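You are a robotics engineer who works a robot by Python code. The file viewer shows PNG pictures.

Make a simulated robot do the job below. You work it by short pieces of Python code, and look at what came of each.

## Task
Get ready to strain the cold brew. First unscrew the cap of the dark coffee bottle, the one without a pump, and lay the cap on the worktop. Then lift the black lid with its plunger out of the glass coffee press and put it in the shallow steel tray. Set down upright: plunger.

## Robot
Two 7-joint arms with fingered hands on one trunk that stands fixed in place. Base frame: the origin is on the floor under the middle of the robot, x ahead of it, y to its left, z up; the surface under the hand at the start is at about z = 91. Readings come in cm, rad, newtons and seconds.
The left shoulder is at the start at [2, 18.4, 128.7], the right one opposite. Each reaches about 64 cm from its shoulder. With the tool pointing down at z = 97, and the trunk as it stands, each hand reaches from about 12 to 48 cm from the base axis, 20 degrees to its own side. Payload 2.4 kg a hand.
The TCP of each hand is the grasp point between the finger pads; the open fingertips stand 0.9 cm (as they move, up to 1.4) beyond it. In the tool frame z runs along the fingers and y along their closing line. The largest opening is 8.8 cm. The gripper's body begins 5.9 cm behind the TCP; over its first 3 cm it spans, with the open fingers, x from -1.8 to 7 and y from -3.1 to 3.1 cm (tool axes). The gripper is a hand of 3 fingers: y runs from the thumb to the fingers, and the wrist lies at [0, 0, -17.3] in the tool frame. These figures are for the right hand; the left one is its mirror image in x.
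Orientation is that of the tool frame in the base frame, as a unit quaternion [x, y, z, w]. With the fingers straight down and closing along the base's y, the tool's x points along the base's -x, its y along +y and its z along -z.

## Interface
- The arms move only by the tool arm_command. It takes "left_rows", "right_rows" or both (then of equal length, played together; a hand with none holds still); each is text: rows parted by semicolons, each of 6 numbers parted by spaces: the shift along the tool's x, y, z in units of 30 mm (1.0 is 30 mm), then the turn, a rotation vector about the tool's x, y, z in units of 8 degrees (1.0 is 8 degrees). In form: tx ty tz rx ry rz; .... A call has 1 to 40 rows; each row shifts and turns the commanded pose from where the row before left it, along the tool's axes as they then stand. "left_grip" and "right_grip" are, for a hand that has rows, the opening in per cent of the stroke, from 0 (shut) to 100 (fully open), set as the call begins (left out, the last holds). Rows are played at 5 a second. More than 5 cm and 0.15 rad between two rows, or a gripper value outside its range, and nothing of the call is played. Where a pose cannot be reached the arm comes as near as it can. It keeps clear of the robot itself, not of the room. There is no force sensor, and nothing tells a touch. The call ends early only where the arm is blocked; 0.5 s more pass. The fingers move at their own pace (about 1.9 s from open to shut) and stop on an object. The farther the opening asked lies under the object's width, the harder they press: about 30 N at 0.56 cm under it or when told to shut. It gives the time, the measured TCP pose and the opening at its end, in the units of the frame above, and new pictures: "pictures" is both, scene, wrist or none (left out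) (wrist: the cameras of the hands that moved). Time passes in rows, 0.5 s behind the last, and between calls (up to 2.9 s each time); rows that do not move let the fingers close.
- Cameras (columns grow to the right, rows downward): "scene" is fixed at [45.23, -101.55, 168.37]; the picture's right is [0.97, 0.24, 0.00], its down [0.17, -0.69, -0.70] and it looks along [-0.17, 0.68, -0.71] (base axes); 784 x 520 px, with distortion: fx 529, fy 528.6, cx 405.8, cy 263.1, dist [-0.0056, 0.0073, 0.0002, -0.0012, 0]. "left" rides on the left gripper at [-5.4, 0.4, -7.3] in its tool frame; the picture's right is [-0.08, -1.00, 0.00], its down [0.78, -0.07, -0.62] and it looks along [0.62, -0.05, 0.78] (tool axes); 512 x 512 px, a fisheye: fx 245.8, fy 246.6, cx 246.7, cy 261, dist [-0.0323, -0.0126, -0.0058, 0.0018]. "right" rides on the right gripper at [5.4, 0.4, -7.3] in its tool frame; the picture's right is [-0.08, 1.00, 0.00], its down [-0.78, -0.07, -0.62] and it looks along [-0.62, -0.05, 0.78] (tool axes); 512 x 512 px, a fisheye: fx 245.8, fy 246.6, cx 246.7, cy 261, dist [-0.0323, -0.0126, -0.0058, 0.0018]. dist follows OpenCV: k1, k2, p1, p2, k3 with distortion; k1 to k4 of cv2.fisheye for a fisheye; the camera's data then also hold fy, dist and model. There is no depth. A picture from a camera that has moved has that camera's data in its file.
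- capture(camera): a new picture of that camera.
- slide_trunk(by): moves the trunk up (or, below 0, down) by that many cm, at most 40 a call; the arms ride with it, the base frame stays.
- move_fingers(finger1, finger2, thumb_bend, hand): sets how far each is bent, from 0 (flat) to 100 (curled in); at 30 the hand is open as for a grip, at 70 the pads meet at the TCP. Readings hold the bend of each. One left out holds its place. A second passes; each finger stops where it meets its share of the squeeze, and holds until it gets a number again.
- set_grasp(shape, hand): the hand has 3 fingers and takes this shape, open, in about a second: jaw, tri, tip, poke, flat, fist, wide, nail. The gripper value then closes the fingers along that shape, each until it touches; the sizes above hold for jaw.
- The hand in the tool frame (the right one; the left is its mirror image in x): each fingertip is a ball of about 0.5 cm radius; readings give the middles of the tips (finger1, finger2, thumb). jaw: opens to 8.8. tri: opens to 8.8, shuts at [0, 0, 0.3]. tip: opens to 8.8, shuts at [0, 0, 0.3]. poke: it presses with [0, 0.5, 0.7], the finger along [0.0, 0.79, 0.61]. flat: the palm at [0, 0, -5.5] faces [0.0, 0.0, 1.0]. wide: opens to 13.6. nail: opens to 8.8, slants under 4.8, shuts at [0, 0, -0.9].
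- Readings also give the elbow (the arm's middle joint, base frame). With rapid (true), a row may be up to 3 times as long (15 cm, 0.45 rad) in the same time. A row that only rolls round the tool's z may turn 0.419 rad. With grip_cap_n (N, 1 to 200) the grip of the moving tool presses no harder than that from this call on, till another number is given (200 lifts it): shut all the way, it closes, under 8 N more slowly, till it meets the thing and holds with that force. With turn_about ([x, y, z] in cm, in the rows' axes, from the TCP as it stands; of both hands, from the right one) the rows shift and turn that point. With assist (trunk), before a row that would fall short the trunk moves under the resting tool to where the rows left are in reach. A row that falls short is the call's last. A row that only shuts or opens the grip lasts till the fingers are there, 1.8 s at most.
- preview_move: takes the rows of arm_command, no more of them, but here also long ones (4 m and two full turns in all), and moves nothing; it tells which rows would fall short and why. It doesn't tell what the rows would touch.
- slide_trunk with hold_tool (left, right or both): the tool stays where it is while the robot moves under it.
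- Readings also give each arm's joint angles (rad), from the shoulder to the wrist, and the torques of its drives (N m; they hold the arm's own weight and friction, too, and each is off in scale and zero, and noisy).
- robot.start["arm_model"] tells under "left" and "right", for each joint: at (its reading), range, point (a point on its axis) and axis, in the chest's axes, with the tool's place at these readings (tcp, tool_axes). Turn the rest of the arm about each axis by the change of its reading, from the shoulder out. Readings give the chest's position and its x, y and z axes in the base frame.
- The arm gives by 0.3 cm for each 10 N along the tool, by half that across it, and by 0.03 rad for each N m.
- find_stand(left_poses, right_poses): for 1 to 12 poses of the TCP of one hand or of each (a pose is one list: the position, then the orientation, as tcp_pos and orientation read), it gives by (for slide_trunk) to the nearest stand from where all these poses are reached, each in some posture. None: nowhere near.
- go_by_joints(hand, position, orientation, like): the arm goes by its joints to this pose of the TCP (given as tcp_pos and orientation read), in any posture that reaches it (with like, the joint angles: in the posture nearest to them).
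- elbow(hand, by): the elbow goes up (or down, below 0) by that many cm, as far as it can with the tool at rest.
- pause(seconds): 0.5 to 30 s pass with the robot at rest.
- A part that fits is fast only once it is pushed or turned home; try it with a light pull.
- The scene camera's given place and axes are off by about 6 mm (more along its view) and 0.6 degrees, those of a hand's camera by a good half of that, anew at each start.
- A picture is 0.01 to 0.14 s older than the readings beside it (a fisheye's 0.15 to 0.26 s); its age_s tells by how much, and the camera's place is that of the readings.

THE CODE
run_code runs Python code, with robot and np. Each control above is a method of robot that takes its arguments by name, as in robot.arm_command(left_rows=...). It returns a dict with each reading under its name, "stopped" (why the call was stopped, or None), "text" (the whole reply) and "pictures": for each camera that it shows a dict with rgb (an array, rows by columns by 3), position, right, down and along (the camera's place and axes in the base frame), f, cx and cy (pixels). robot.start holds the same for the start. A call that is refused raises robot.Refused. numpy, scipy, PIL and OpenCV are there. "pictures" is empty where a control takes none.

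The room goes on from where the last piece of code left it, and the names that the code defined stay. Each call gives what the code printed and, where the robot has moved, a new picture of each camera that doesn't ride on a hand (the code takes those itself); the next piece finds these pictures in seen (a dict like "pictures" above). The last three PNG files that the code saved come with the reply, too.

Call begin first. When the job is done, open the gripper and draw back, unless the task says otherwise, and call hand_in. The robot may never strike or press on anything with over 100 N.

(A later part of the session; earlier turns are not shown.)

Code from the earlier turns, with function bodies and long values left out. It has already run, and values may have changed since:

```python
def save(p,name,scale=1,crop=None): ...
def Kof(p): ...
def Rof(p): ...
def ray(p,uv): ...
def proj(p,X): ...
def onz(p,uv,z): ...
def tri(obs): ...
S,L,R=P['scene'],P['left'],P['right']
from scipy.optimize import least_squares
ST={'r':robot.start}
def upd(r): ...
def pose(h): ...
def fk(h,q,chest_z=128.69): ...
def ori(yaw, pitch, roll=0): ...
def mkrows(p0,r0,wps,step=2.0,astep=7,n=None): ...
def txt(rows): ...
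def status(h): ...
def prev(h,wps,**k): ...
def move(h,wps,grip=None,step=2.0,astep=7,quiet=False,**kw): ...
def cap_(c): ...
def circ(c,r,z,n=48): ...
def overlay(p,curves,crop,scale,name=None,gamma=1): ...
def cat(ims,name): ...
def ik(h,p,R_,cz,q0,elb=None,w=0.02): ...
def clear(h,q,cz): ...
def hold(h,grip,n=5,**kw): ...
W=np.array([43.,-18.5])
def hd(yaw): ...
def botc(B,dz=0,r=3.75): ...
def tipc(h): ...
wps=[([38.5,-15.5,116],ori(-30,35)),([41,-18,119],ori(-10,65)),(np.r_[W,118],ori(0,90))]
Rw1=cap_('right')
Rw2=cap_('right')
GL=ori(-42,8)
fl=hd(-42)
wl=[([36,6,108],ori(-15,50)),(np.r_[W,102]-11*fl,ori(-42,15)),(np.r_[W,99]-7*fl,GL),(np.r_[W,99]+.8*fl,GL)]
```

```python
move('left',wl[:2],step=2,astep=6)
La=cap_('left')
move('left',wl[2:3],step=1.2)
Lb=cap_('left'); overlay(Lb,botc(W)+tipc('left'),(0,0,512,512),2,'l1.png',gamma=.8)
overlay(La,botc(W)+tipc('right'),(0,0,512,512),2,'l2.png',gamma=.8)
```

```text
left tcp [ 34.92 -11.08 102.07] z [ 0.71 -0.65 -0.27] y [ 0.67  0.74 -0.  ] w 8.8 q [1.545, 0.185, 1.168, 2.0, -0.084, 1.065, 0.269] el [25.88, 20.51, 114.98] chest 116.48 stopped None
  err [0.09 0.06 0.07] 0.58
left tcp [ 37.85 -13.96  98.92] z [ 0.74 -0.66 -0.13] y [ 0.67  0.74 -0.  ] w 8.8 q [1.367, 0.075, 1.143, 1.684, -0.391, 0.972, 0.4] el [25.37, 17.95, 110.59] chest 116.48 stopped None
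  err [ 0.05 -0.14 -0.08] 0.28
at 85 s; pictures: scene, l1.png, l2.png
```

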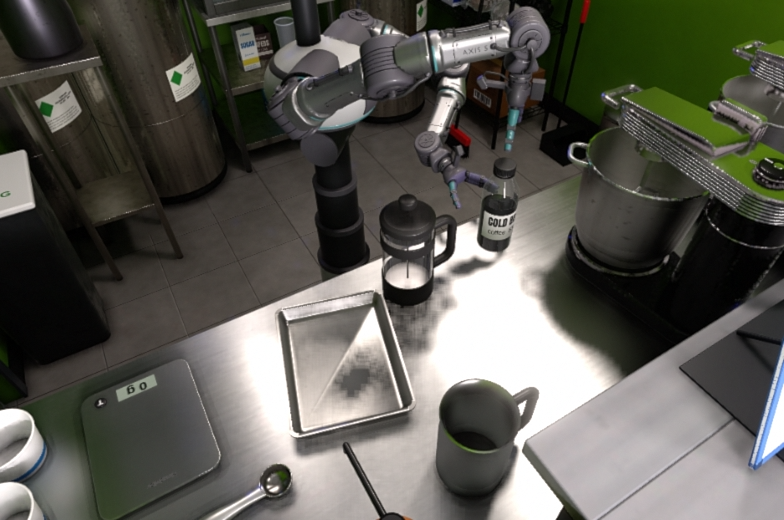

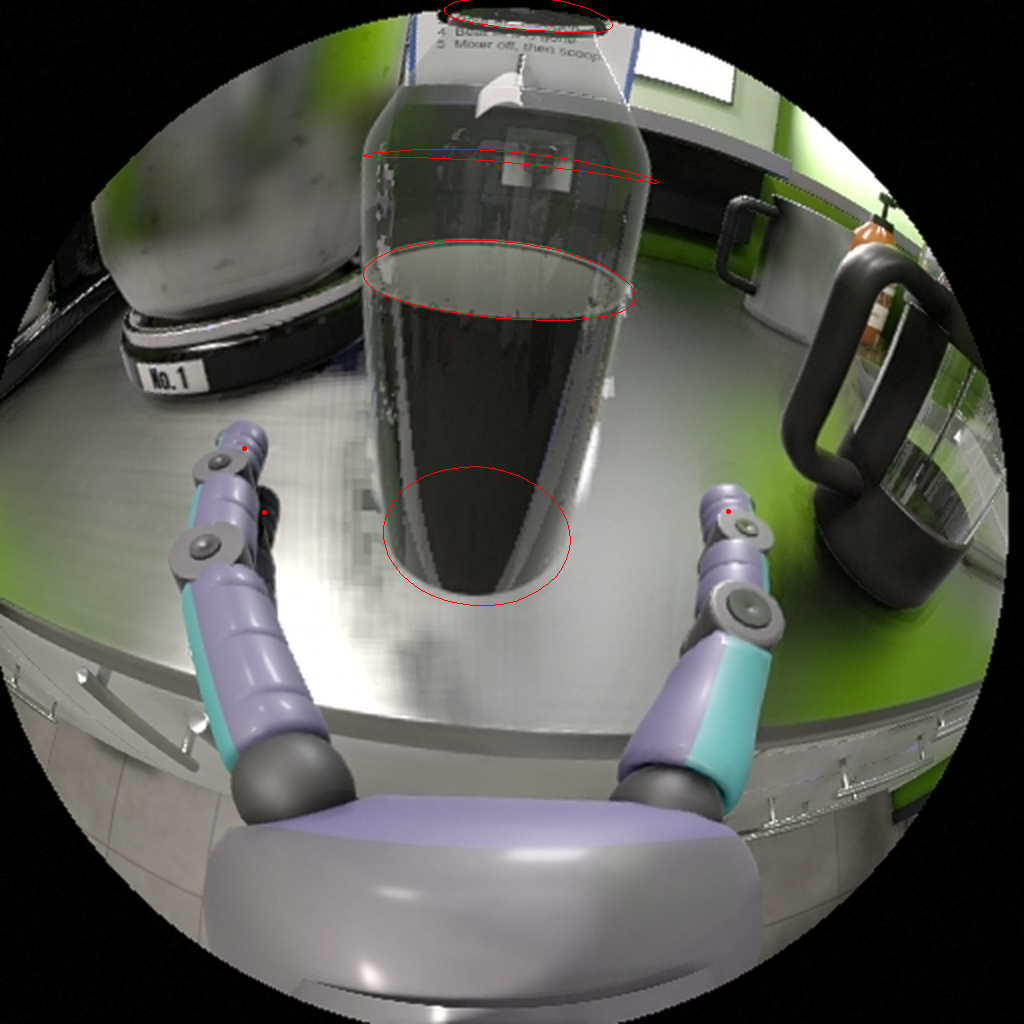

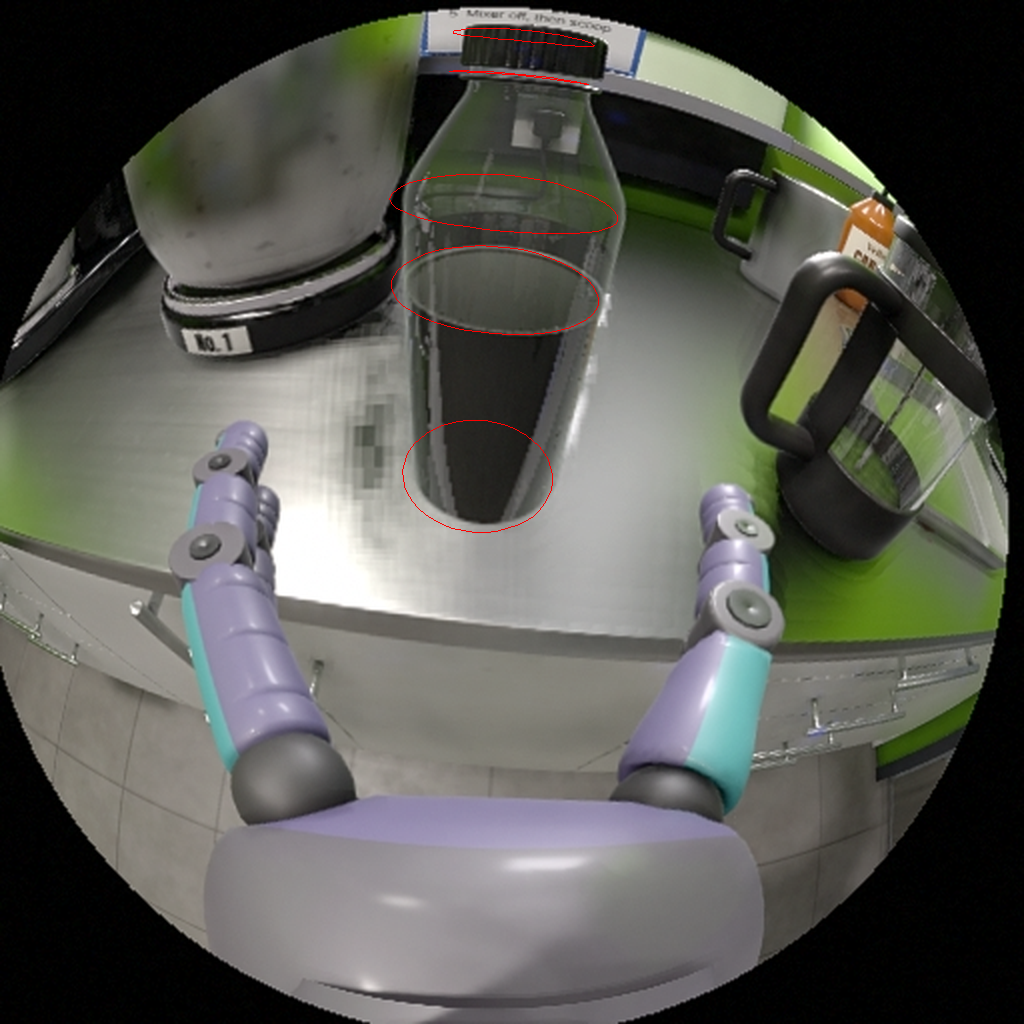

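```python
Wc=np.array([42.9,-18.45])
GLp=np.r_[Wc,98.6]+.7*fl
move('left',[(GLp,GL)],step=0.8)
hold('left',0,12)
status('left')
Lc=cap_('left'); overlay(Lc,botc(Wc)+tipc('left'),(0,0,512,512),1.6,'l1.png',gamma=.8)
move('right',[(np.r_[Wc,114],ori(0,90))],step=1)
Rv={0:cap_('right')}
overlay(Rv[0],botc(Wc)[:2],(150,120,350,320),4,'r1.png',gamma=.7)
save(cap_('scene'),'s.png',6,(430,110,570,280))
```

```text
left tcp [ 43.49 -18.75  98.67] z [ 0.74 -0.66 -0.14] y [0.67 0.74 0.  ] w 8.8 q [1.332, -0.173, 1.178, 1.14, -0.386, 0.672, 0.485] el [24.18, 12.21, 110.06] chest 116.48 stopped None
  err [0.07 0.17 0.07] 0.23
w 5.81 tips [[-0.83, 3.57, 0.26], [0.85, 3.57, 0.27], [0.09, -3.35, 0.13]] bend [43.0, 42.0, 44.0] None
left tcp [ 43.49 -18.78  98.62] z [ 0.74 -0.66 -0.14] y [0.67 0.74 0.  ] w 5.81 q [1.33, -0.176, 1.178, 1.134, -0.387, 0.672, 0.487] el [24.25, 11.81, 110.1] chest 116.48 stopped None
right tcp [ 43.01 -18.58 113.9 ] z [-0.01 -0.   -1.  ] y [-0.  1. -0.] w 8.78 q [2.208, 0.339, 0.834, 0.923, -0.815, -1.599, -1.211] el [21.68, -24.43, 129.11] chest 116.48 stopped None
  err [ 0.11 -0.13 -0.1 ] 0.43
at 93 s; pictures: scene, l1.png, r1.png, s.png
```

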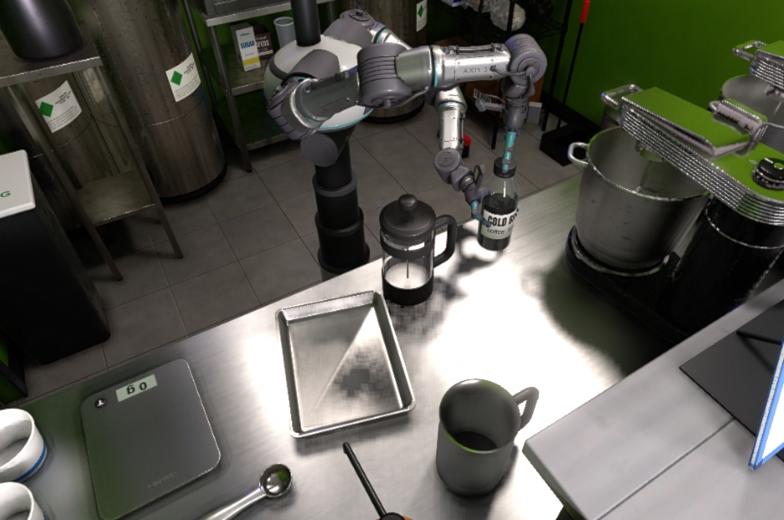

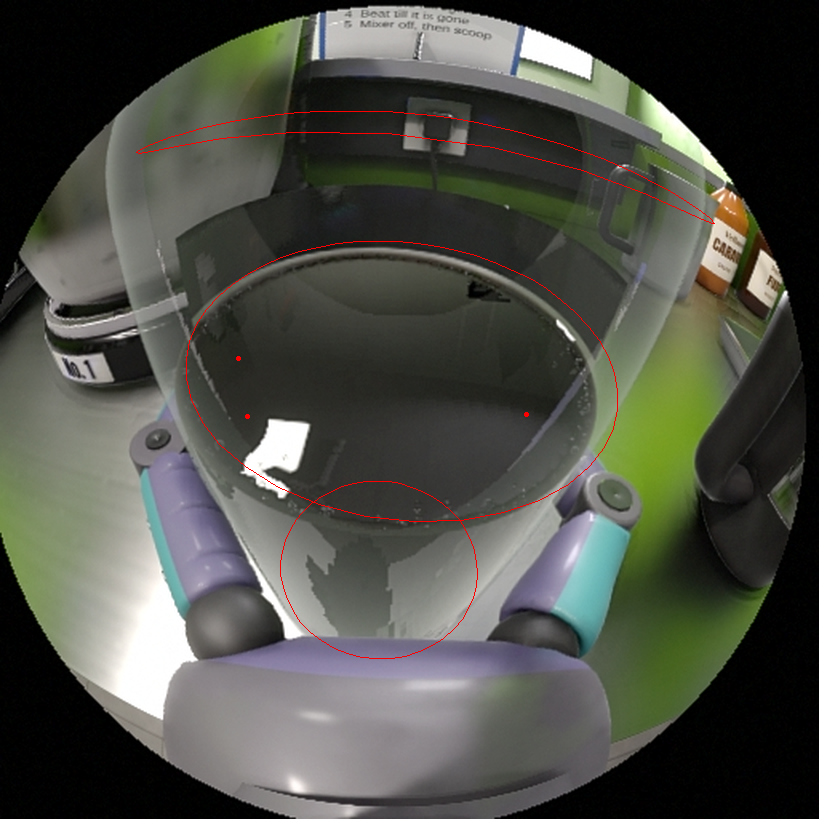

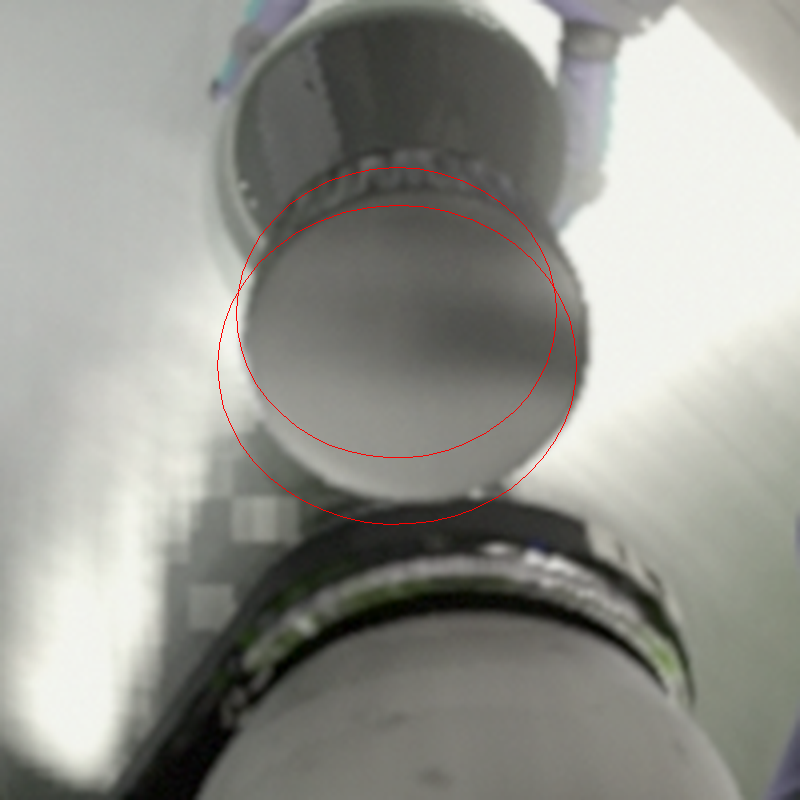

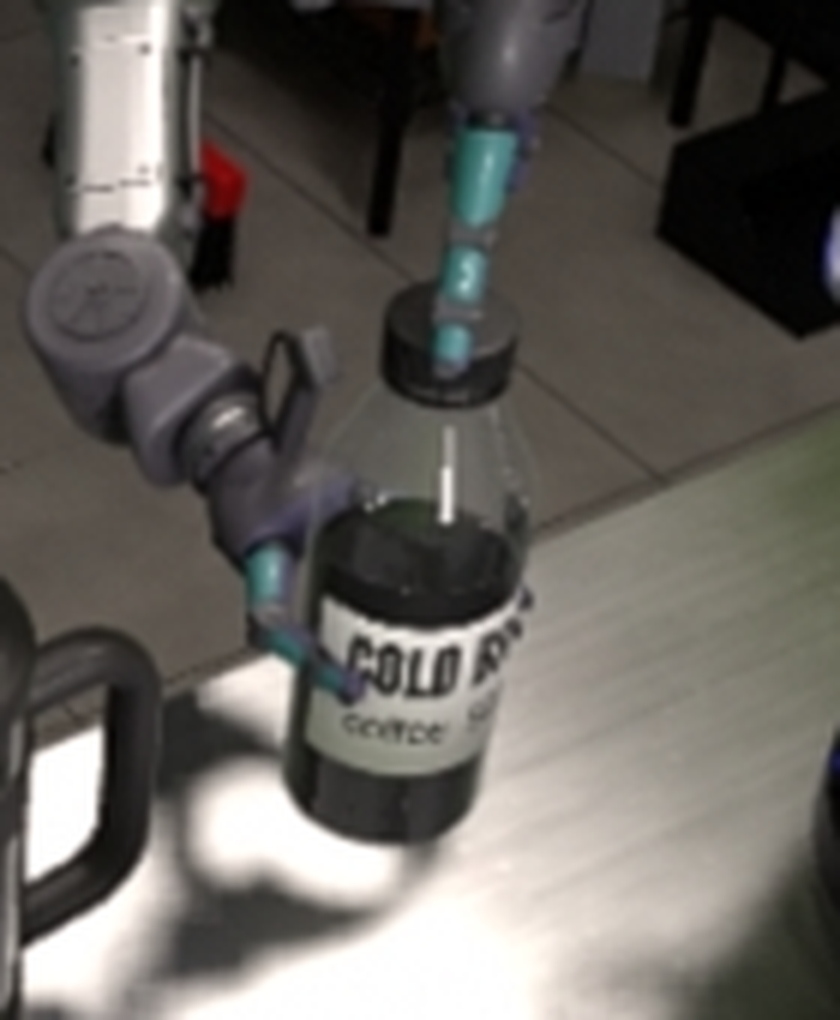

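```python
for yaw in (-90,-180):
    move('right',[(np.r_[Wc,114],ori(yaw,90))],astep=8)
    Rv[yaw]=cap_('right')
cat([overlay(Rv[k],botc(Wc)[:1],(180,140,320,280),4,gamma=.7) for k in (0,-90,-180)],'r1.png')
```

```text
right tcp [ 42.79 -18.26 114.12] z [ 0.  0. -1.] y [ 1.   -0.01  0.  ] w 8.78 q [2.281, 0.278, 0.632, 0.948, -0.634, -1.522, 0.314] el [21.18, -23.48, 130.47] chest 116.7 stopped None
  err [-0.11  0.19  0.12] 0.55
right tcp [ 42.95 -18.61 114.11] z [-0.  0. -1.] y [ 0.01 -1.   -0.  ] w 8.78 q [2.334, 0.161, 0.34, 0.93, -0.356, -1.461, 1.735] el [20.98, -21.52, 131.02] chest 116.69 stopped None
  err [ 0.05 -0.16  0.11] 0.36
at 98 s; pictures: scene, r1.png
```

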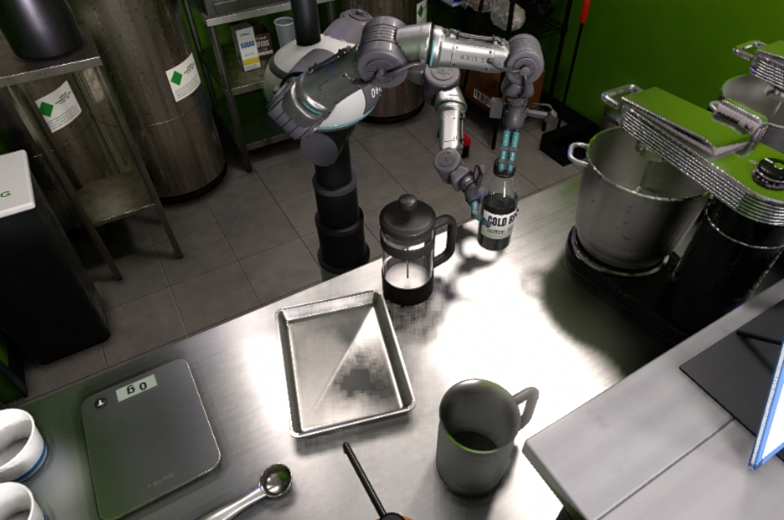

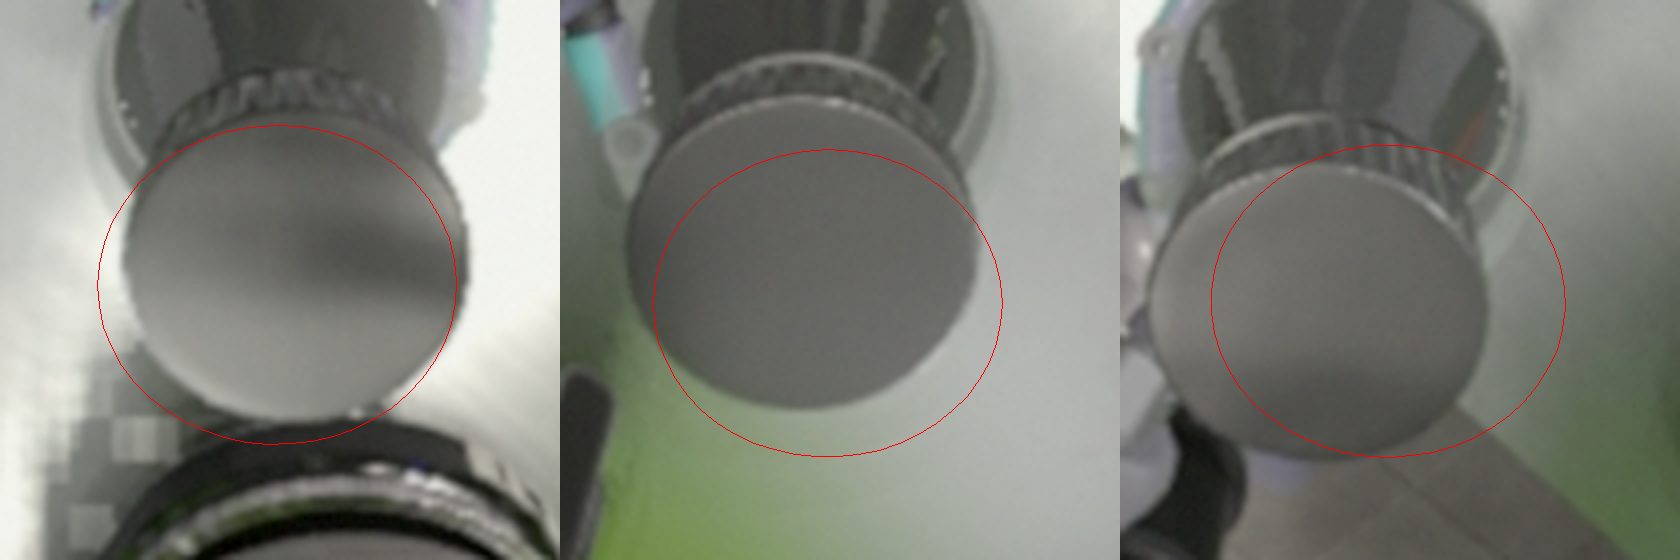

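```python
def capc(p,l,r_,t,b,crop,sc,z):
    # centre from the four extremes of an ellipse
    f=lambda u,v: onz(p,(u/sc+crop[0]-.5,v/sc+crop[1]-.5),z)[:2]
    cu,cv_=(l+r_)/2,(t+b)/2
    pts=np.array([f(cu+(r_-l)/2*np.cos(a),cv_+(b-t)/2*np.sin(a)) for a in np.linspace(0,2*np.pi,24,endpoint=False)])
    s=least_squares(lambda x:np.linalg.norm(pts-x[:2],axis=1)-x[2],[*pts.mean(0),2]).x; return s
cs={0:capc(Rv[0],123,468,110,420,(180,140),4,111),-90:capc(Rv[-90],66,419,95,410,(180,140),4,111),-180:capc(Rv[-180],30,370,163,460,(180,140),4,111)}
print(cs)
A=[];b=[]
for k,c in cs.items():
    M=ori(k,90).as_matrix()[:2,:2]; A.append(np.c_[np.eye(2),M]); b.append(c[:2])
x=np.linalg.lstsq(np.vstack(A),np.hstack(b),rcond=None)[0]; print(x,np.vstack(A)@x-np.hstack(b))
CC=x[:2]; camoff=x[2:]
```

```text
{0: array([ 42.64, -18.21,   2.  ]), -90: array([ 42.66, -17.73,   2.06]), -180: array([ 42.84, -17.61,   2.03])}
[ 42.8  -17.89   0.12  -0.25] [ 0.03  0.08 -0.11 -0.04  0.08 -0.03]
at 98 s; pictures: none, as the robot has not moved
```

```python
move('right',[(np.r_[CC,113],ori(-225,90))],astep=8)
hold('right',70,4)
move('right',[(np.r_[CC,110.15],ori(-225,90))],step=0.6)
Ra=cap_('right'); print(ST['r']['right_joint torques'],ST['r']['left_joint torques'])
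hold('right',0,12); status('right'); print(ST['r']['right_joint torques'],ST['r']['left_joint torques'])
Rb=cap_('right')
cat([overlay(x,[circ(CC,2.1,110.8)],(100,120,400,420),2.6,gamma=.7) for x in (Ra,Rb)],'r1.png')
Sa=cap_('scene'); save(Sa,'s.png',6,(430,110,570,280))
```

```text
right tcp [ 42.81 -17.81 112.81] z [-0. -0. -1.] y [-0.71 -0.7   0.  ] w 8.78 q [2.347, 0.084, 0.206, 0.979, -0.213, -1.395, 2.484] el [20.55, -19.82, 131.65] chest 116.7 stopped None
  err [ 0.01  0.08 -0.19] 0.29
w 5.79 tips [[0.8, 3.43, 0.31], [-0.81, 3.49, 0.3], [0.02, -3.66, 0.33]] bend [43.0, 43.0, 44.0] None
right tcp [ 42.77 -17.87 110.26] z [ 0.01 -0.   -1.  ] y [-0.71 -0.71 -0.  ] w 5.79 q [2.342, 0.094, 0.192, 1.086, -0.216, -1.274, 2.487] el [20.64, -20.09, 131.56] chest 116.7 stopped None
  err [-0.03  0.02  0.11] 0.34
[7.11, 0.25, 0.72, -2.4, 0.0, 0.02, 0.06] [6.19, -0.51, 1.97, -0.39, -0.24, 0.44, 0.09]
w 3.37 tips [[0.83, 2.12, 0.3], [-0.77, 2.22, 0.38], [-0.02, -2.33, 0.2]] bend [56.0, 55.0, 53.0] None
right tcp [ 42.79 -17.87 110.25] z [ 0. -0. -1.] y [-0.71 -0.71  0.  ] w 3.37 q [2.34, 0.093, 0.192, 1.084, -0.215, -1.276, 2.489] el [21.02, -20.08, 131.57] chest 116.7 stopped None
[7.32, -0.29, 0.98, -2.49, 0.03, -0.09, -0.06] [5.88, -0.46, 1.77, -0.18, -0.21, 0.25, 0.09]
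at 107 s; pictures: scene, r1.png, s.png
```

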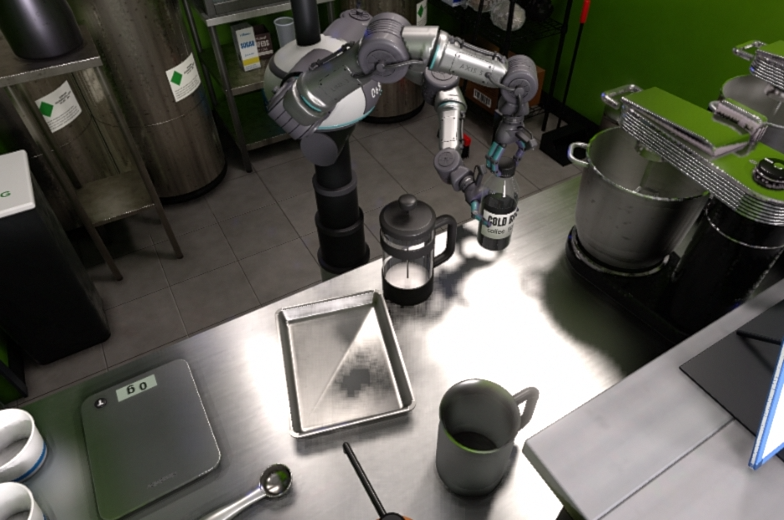

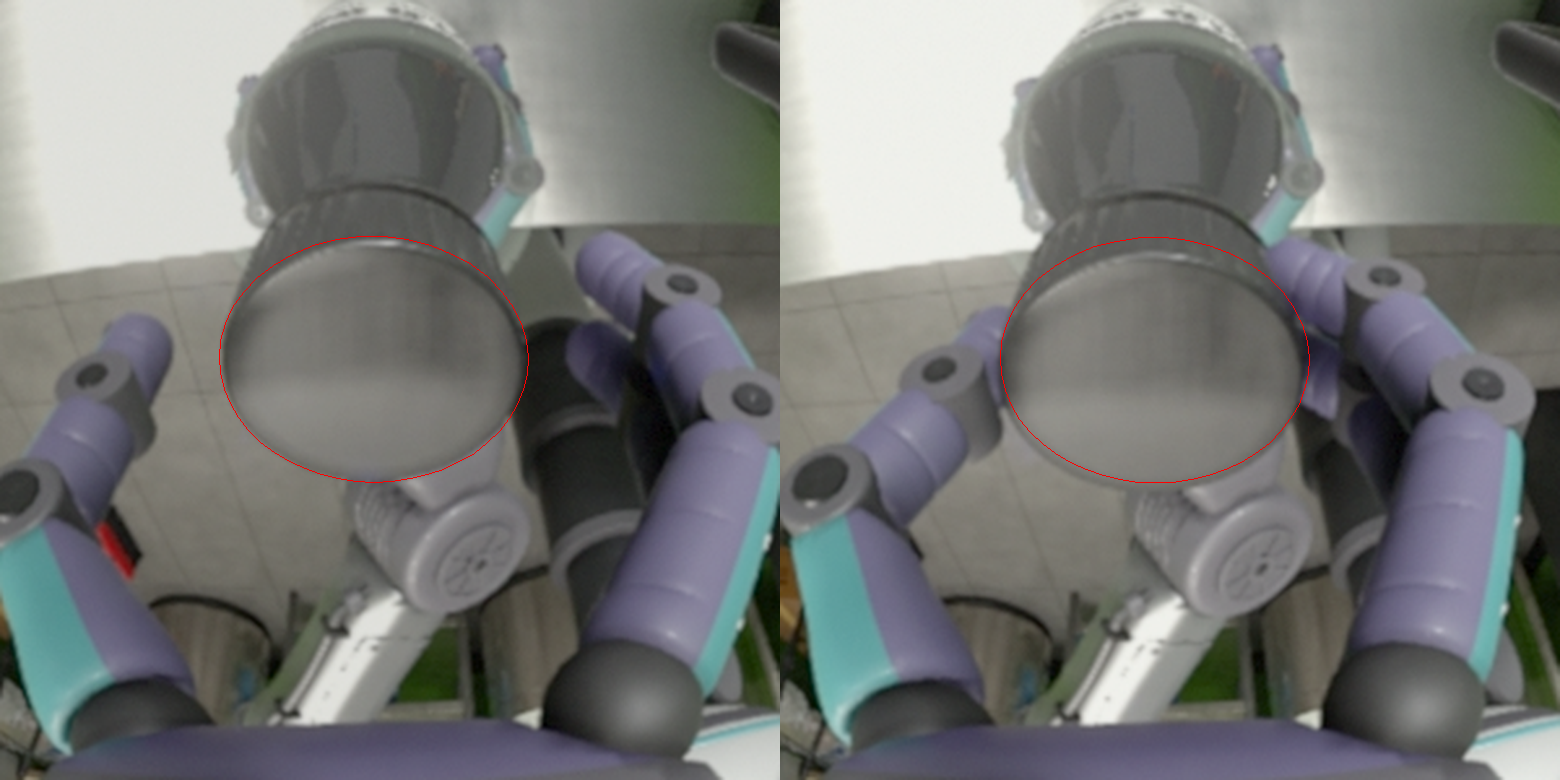

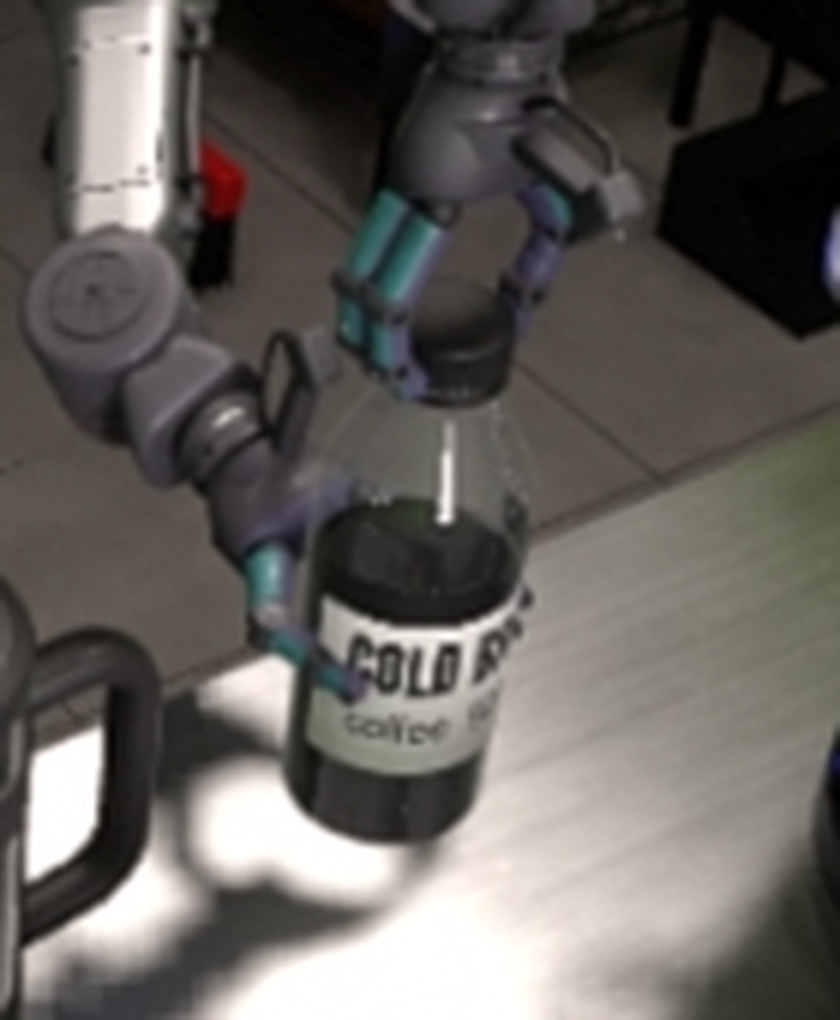

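```python
def tq(): return ST['r']['right_joint torques'],ST['r']['left_joint torques']
yaw=-225; z=110.2
ims=[];ss=[]
for d in (5,5,10,15,25):
    yaw+=d
    move('right',[(np.r_[CC,z+0.3*(yaw+225)/360],ori(yaw,90))],astep=3,quiet=True)
    print(yaw,pose('right')[0],ST['r']['right_gripper_width'],ST['r']['right_joint angles'][6],*tq())
    ims.append(cap_('right')); ss.append(cap_('scene'))
cat([overlay(x,[],(150,120,350,320),2.6,gamma=.7) for x in (Rb,ims[2],ims[4])],'r1.png')
cat([overlay(x,[],(460,130,540,260),6) for x in (Sa,ss[2],ss[4])],'s.png')
```

```text
-220 [ 42.88 -17.97 110.16] 3.37 2.417 [6.19, -0.85, 1.02, -2.23, 0.0, -0.23, -0.28] [5.62, -1.0, 1.63, -0.04, -0.2, -0.13, 0.1]
-215 [ 42.79 -18.01 110.09] 3.38 2.33 [7.53, 0.18, 1.13, -2.26, -0.24, -0.08, -0.36] [5.93, -0.8, 1.11, 0.24, -0.16, -0.03, 0.07]
-205 [ 42.84 -17.67 110.26] 3.38 2.176 [8.89, -0.82, 1.71, -3.18, 0.21, 0.14, -0.21] [5.36, -1.19, 1.52, 0.58, -0.28, -0.37, -0.02]
-190 [ 42.73 -17.96 110.22] 3.37 1.934 [9.31, 0.32, 1.41, -3.0, -0.13, -0.13, 0.02] [5.71, 0.19, 1.57, -0.1, -0.15, 0.19, 0.11]
-165 [ 42.96 -17.9  110.18] 3.37 1.557 [7.7, -0.47, 1.14, -2.71, -0.14, 0.05, 0.01] [5.75, -0.47, 1.58, -0.16, -0.19, 0.17, 0.05]
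at 114 s; pictures: scene, r1.png, s.png
```

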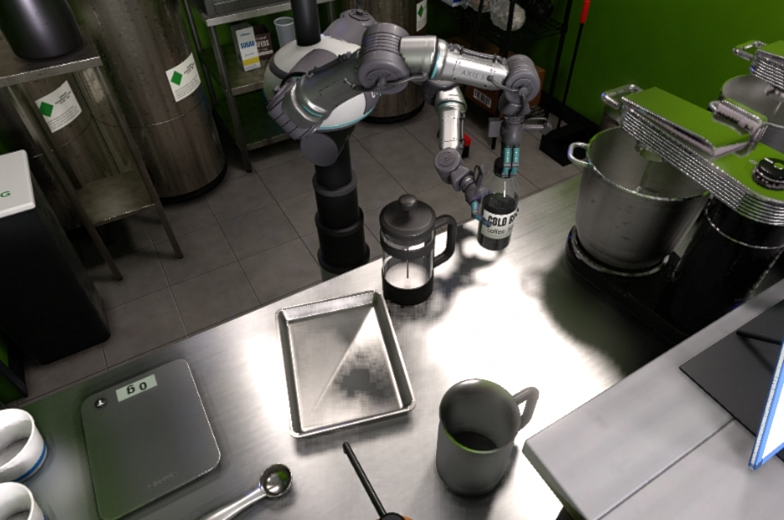

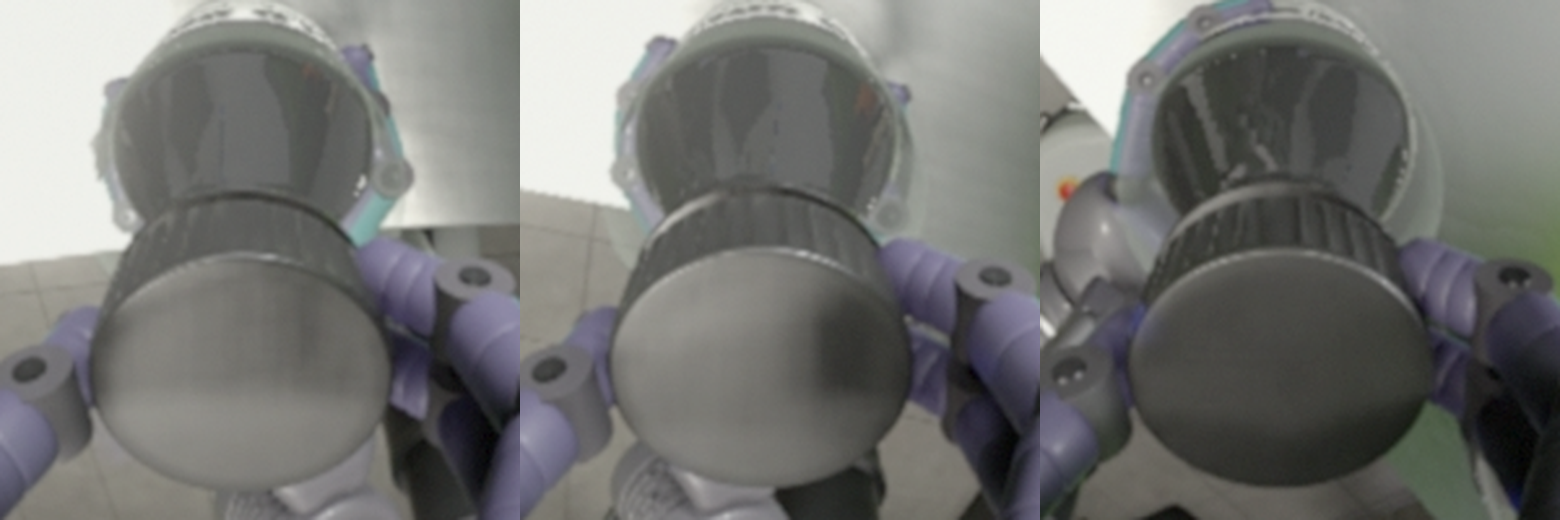

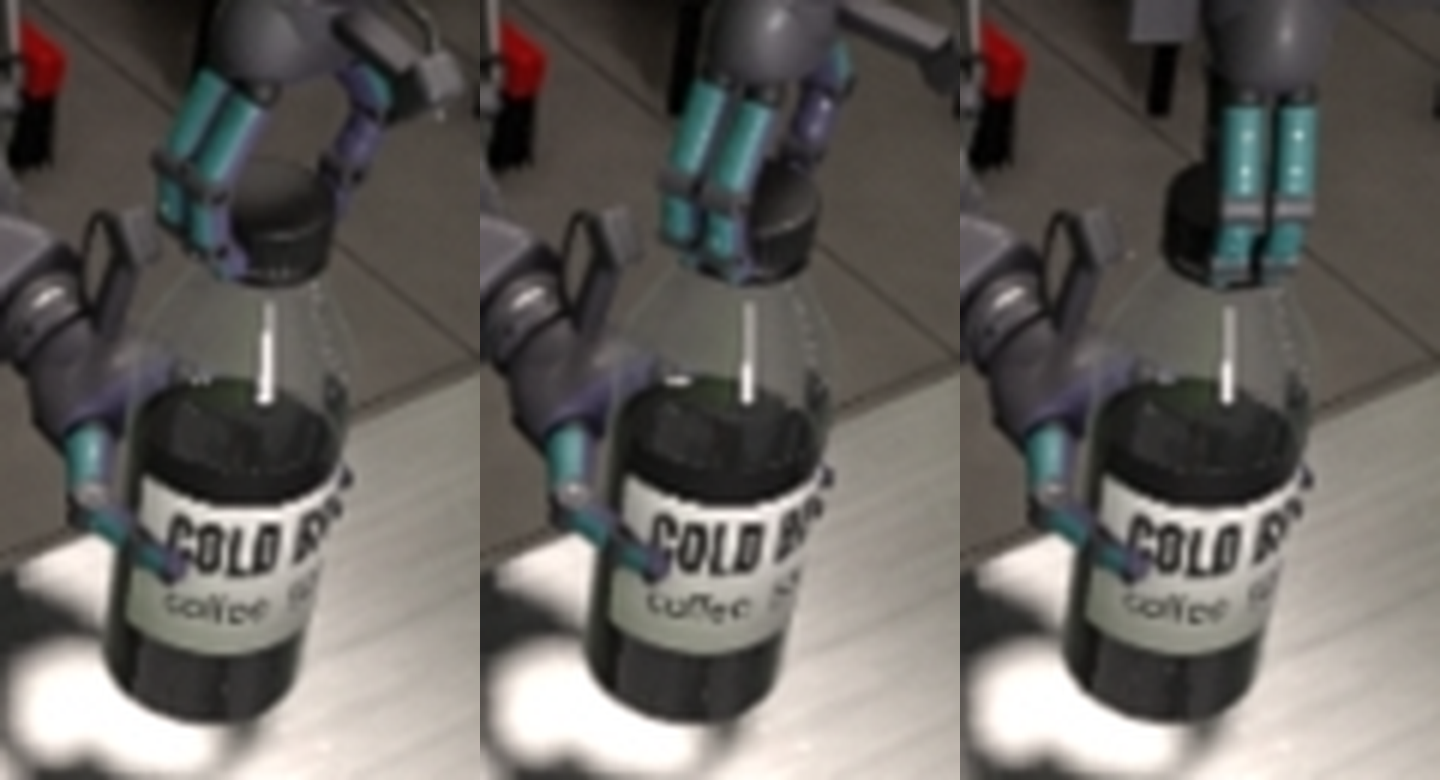

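```python
ims=[];ss=[]
for d in (50,50,50,50,40):
    yaw+=d
    move('right',[(np.r_[CC,z+0.3*(yaw+225)/360],ori(yaw,90))],astep=7,quiet=True)
    print(yaw,pose('right')[0],ST['r']['right_gripper_width'],ST['r']['right_joint angles'][6],*tq())
    ims.append(cap_('right')); ss.append(cap_('scene'))
cat([overlay(x,[],(150,120,350,320),2.6,gamma=.7) for x in (ims[0],ims[2],ims[4])],'r1.png')
cat([overlay(x,[],(460,130,540,260),6) for x in (ss[0],ss[2],ss[4])],'s.png')
```

```text
-115 [ 42.67 -17.75 110.31] 3.37 0.77 [7.7, 0.22, 1.69, -1.8, -0.09, -0.39, 0.0] [5.9, -0.3, 1.56, -0.97, 0.04, 0.56, 0.1]
-65 [ 42.74 -18.03 110.41] 3.37 -0.044 [6.16, 0.53, 1.1, -2.12, -0.49, -0.28, 0.0] [5.63, -0.15, 1.47, -0.36, 0.0, 0.52, 0.11]
-15 [ 42.88 -17.75 110.45] 3.37 -0.857 [6.61, -0.99, 1.83, -1.47, -0.17, 0.26, 0.04] [5.49, -0.99, 1.77, 0.02, -0.46, -0.03, 0.05]
35 [ 42.78 -17.82 110.42] 3.37 -1.703 [5.42, 0.16, 1.59, -1.76, -0.31, 0.05, 0.0] [5.83, -0.3, 1.88, 0.42, -0.32, 0.32, 0.06]
75 [ 42.81 -18.13 110.44] 3.37 -2.386 [6.47, 0.28, 1.93, -1.29, -0.38, 0.15, 0.04] [6.16, -1.07, 1.68, -0.41, -0.16, 0.28, 0.06]
at 123 s; pictures: scene, r1.png, s.png
```

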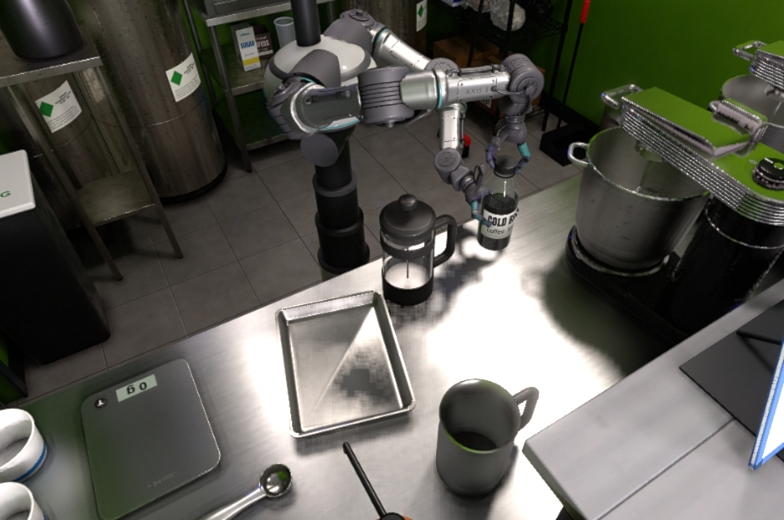

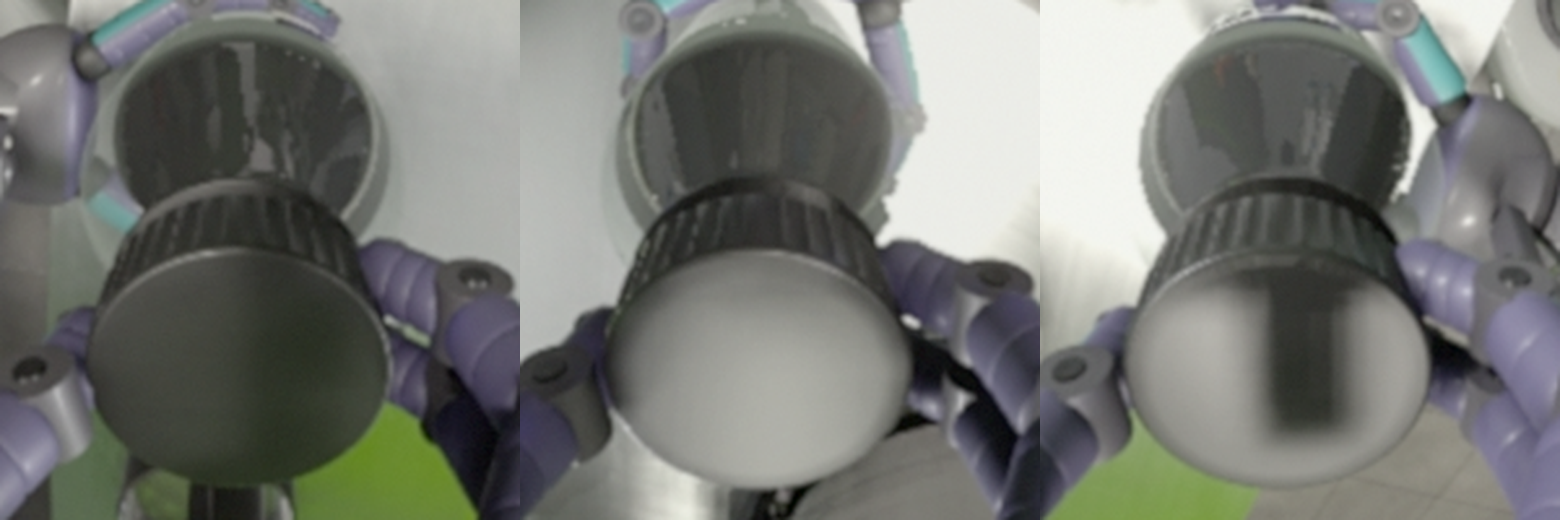

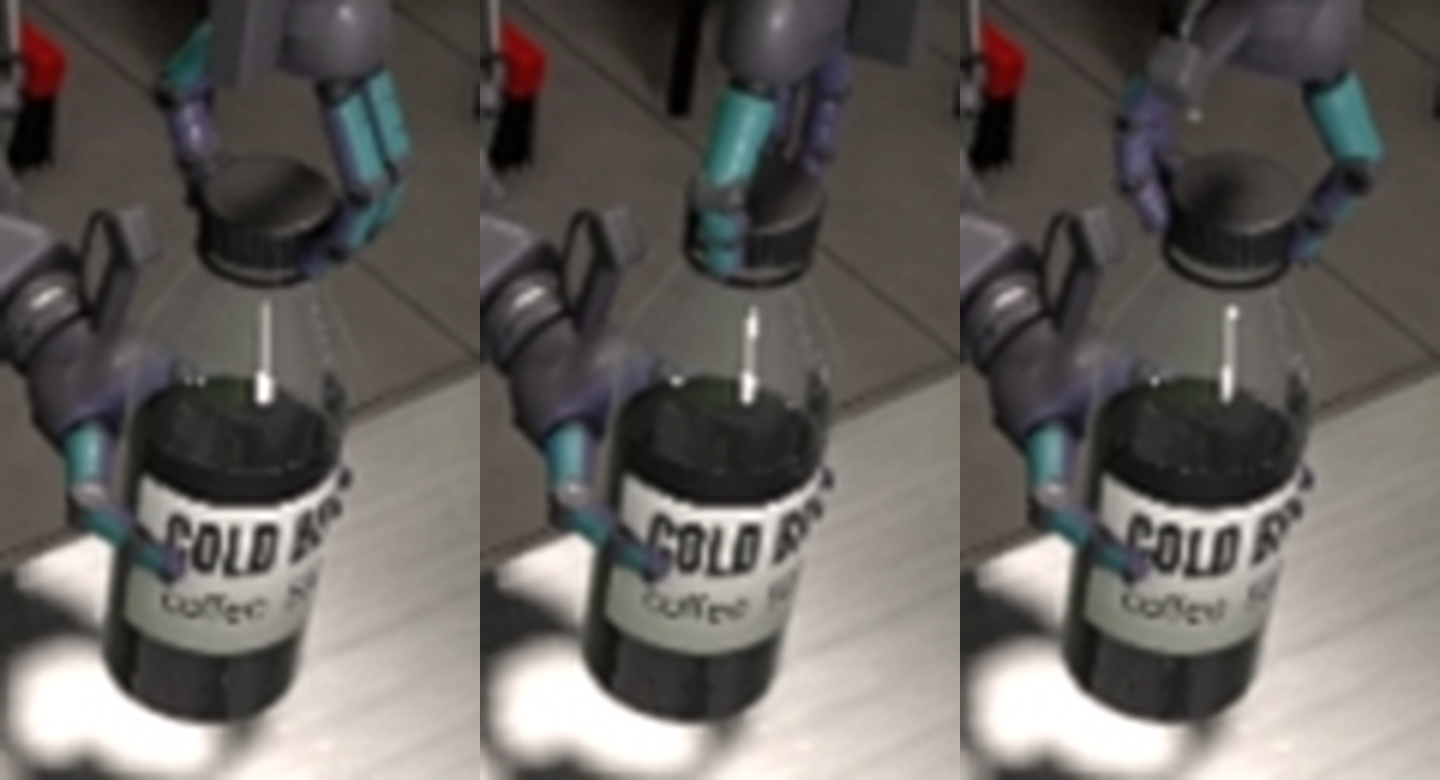

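```python
status('right')
yaw=88
move('right',[(np.r_[CC,110.55],ori(yaw,90))],quiet=True); print(pose('right')[0],*tq())
move('right',[(np.r_[CC,110.95],ori(yaw,90))],step=0.2,quiet=True); print(pose('right')[0],pose('left')[0],*tq())
cat([overlay(x,[],(460,130,540,260),6) for x in (ss[4],cap_('scene'))],'s.png')
```

```text
right tcp [ 42.81 -18.13 110.44] z [-0.01  0.   -1.  ] y [-0.96  0.26  0.01] w 3.37 q [2.086, 0.433, 1.04, 1.049, -1.021, -1.574, -2.386] el [22.41, -26.6, 126.64] chest 116.65 stopped None
[ 42.76 -18.02 110.51] [7.31, -1.15, 2.55, -1.43, 0.06, 0.1, 0.09] [5.7, -0.61, 1.93, 0.14, -0.46, 0.27, 0.02]
[ 42.84 -17.72 110.99] [ 43.38 -18.83  98.66] [7.33, -1.24, 2.68, -1.63, 0.13, 0.09, 0.02] [6.04, -1.64, 2.0, -0.07, -0.38, 0.13, 0.01]
at 125 s; pictures: scene, s.png
```

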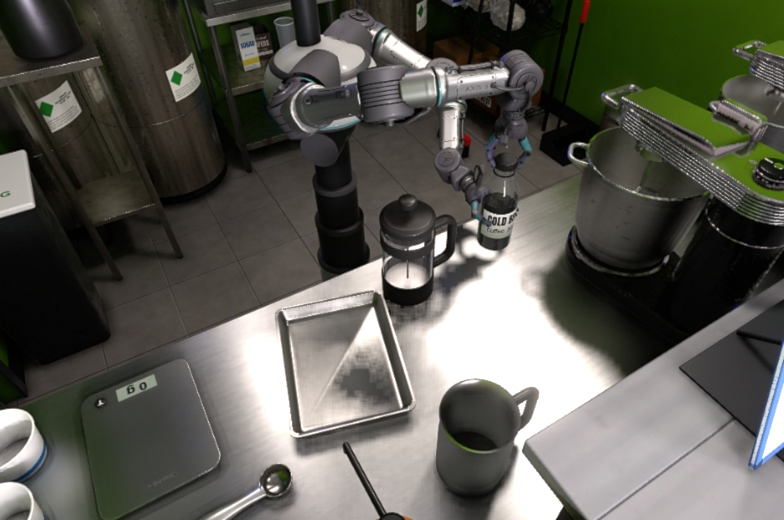

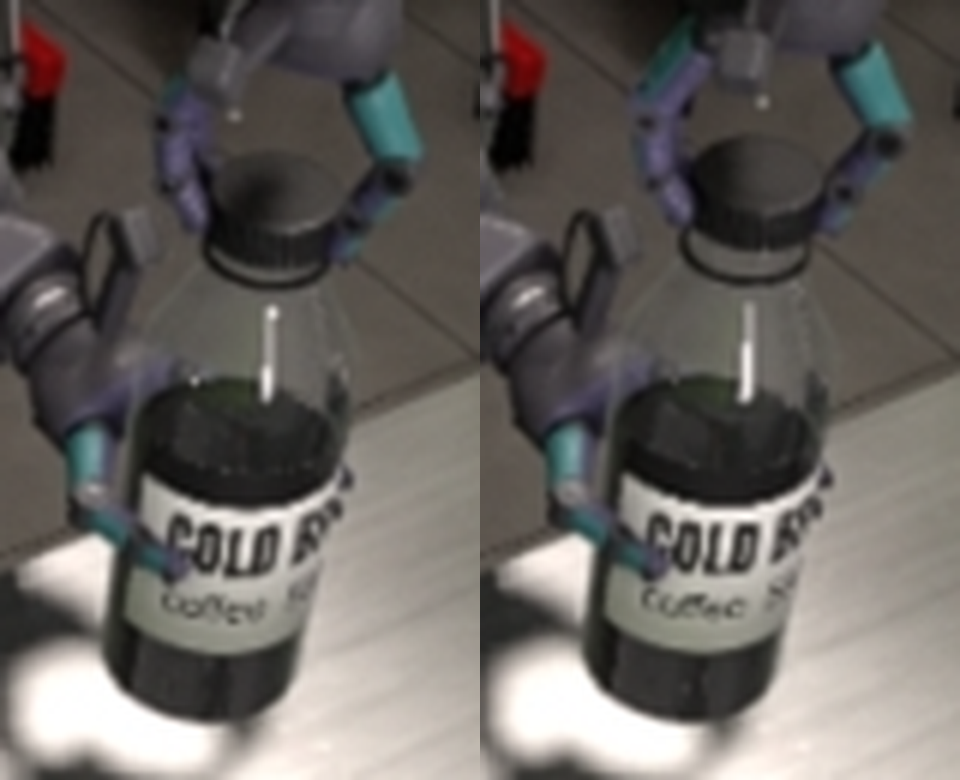

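```python
move('right',[(np.r_[CC,113],ori(yaw,90))],step=0.4)
move('right',[(np.r_[CC,118],ori(yaw-40,90))],step=1)
for n,uv,z in [('scale a',(143,65),92.5),('scale b',(92,158),92.5),('tray a',(219,110),93.5),('tray b',(122,193),93.5),('tray c',(280,189),93.5),('tray d',(181,253),93.5),('spoon',(101,196),92)]:
    print(n,onz(R,uv,z))
save(cap_('scene'),'s.png',6,(430,110,570,280))
```

```text
right tcp [ 42.84 -17.88 113.07] z [-0.01 -0.   -1.  ] y [-1.    0.04  0.01] w 3.37 q [2.119, 0.401, 1.065, 0.977, -1.012, -1.648, -2.637] el [22.12, -25.73, 127.35] chest 116.65 stopped None
  err [0.04 0.01 0.07] 0.38
right tcp [ 42.63 -18.03 117.87] z [ 0. -0. -1.] y [-0.74  0.67 -0.  ] w 3.37 q [2.183, 0.309, 1.035, 0.766, -0.946, -1.78, -2.042] el [21.76, -23.88, 129.18] chest 116.76 stopped None
  err [-0.17 -0.14 -0.13] 0.26
scale a [ -5.09 -62.    92.5 ]
scale b [ 10.5  -76.91  92.5 ]
tray a [  7.17 -49.43  93.5 ]
tray b [ 19.56 -71.22  93.5 ]
tray c [ 22.83 -40.02  93.5 ]
tray d [ 35.67 -61.86  93.5 ]
spoon [ 19.6  -77.87  92.  ]
at 128 s; pictures: scene, s.png
```

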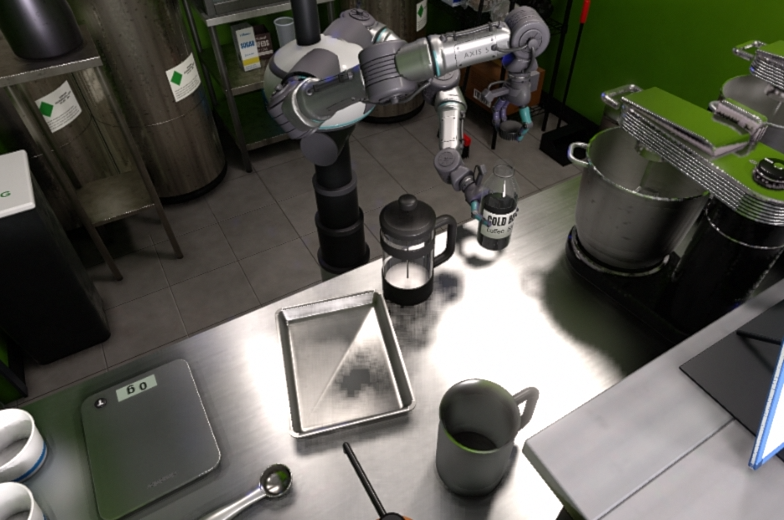

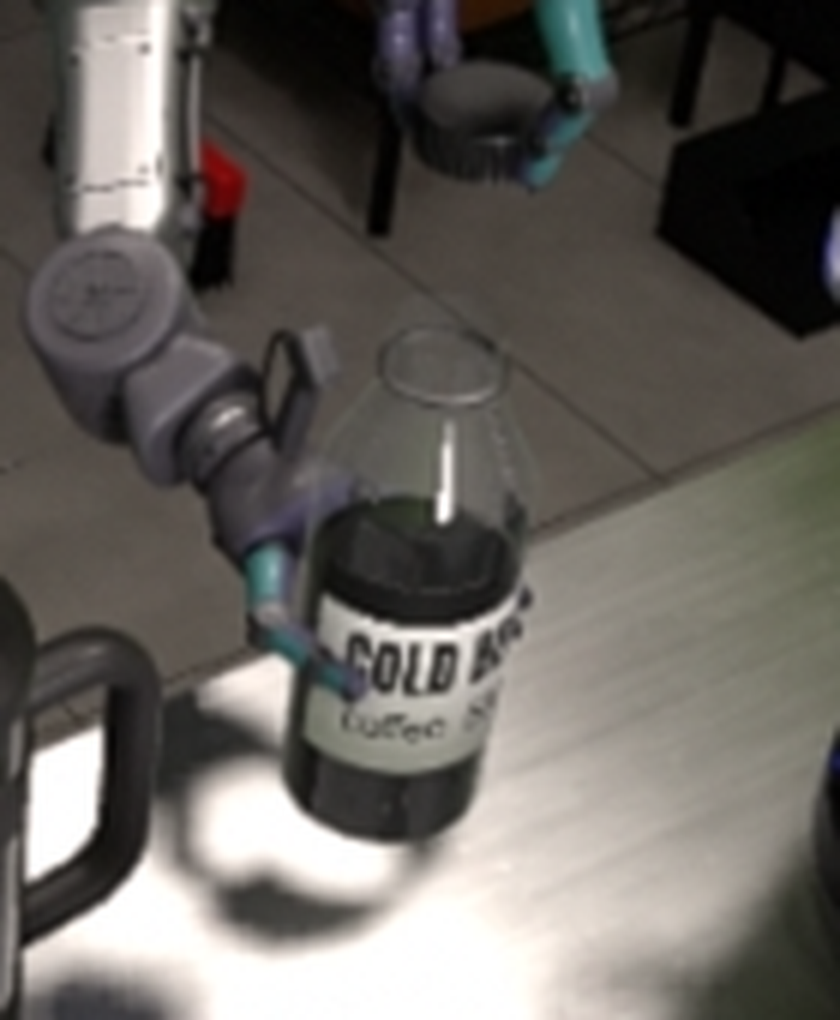

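```python
hold('left',100,8)
W2=CC.copy()
move('left',[(np.r_[W2,98.8]-7*fl,GL),(np.r_[W2,102]-11*fl,ori(-42,15))],step=1.0)
Ld=cap_('left'); overlay(Ld,botc(W2),(0,0,512,512),1.6,'l1.png',gamma=.8)
move('left',[([36,6,108],ori(-15,50)),([30,16,112],ori(0,70))],step=2,astep=6)
CP=np.array([4,-59.5])
wr=[([38,-26,120],ori(10,90)),([28,-42,120],ori(-40,90)),([14,-54,116],ori(-80,90)),(np.r_[CP,104],ori(-110,90)),(np.r_[CP,92],ori(-110,90))]
prev('right',wr,step=3,astep=8)
```

```text
w 8.71 tips [[-0.78, 4.98, 0.29], [0.81, 4.92, 0.31], [-0.11, -5.07, 0.32]] bend [29.0, 30.0, 31.0] None
left tcp [ 34.62 -10.45 102.  ] z [ 0.72 -0.64 -0.26] y [0.67 0.75 0.  ] w 8.71 q [1.529, 0.206, 1.166, 2.03, -0.11, 1.087, 0.262] el [25.98, 20.93, 114.5] chest 116.62 stopped None
  err [-0.    0.08  0.  ] 0.22
left tcp [ 29.98  15.94 111.89] z [ 0.34 -0.01 -0.94] y [-0.    1.   -0.01] w 8.71 q [2.269, 0.935, 1.321, 2.232, 1.752, 1.468, -0.304] el [15.03, 36.03, 126.86] chest 116.73 stopped None
  err [-0.02 -0.06 -0.11] 0.59
29 every row is in reach
right fingertips at the last pose, as now bent (base frame): [[6.5, -59.4, 91.6], [5.9, -60.9, 91.6], [2.0, -58.7, 91.7]]
at 139 s; pictures: scene, l1.png
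```

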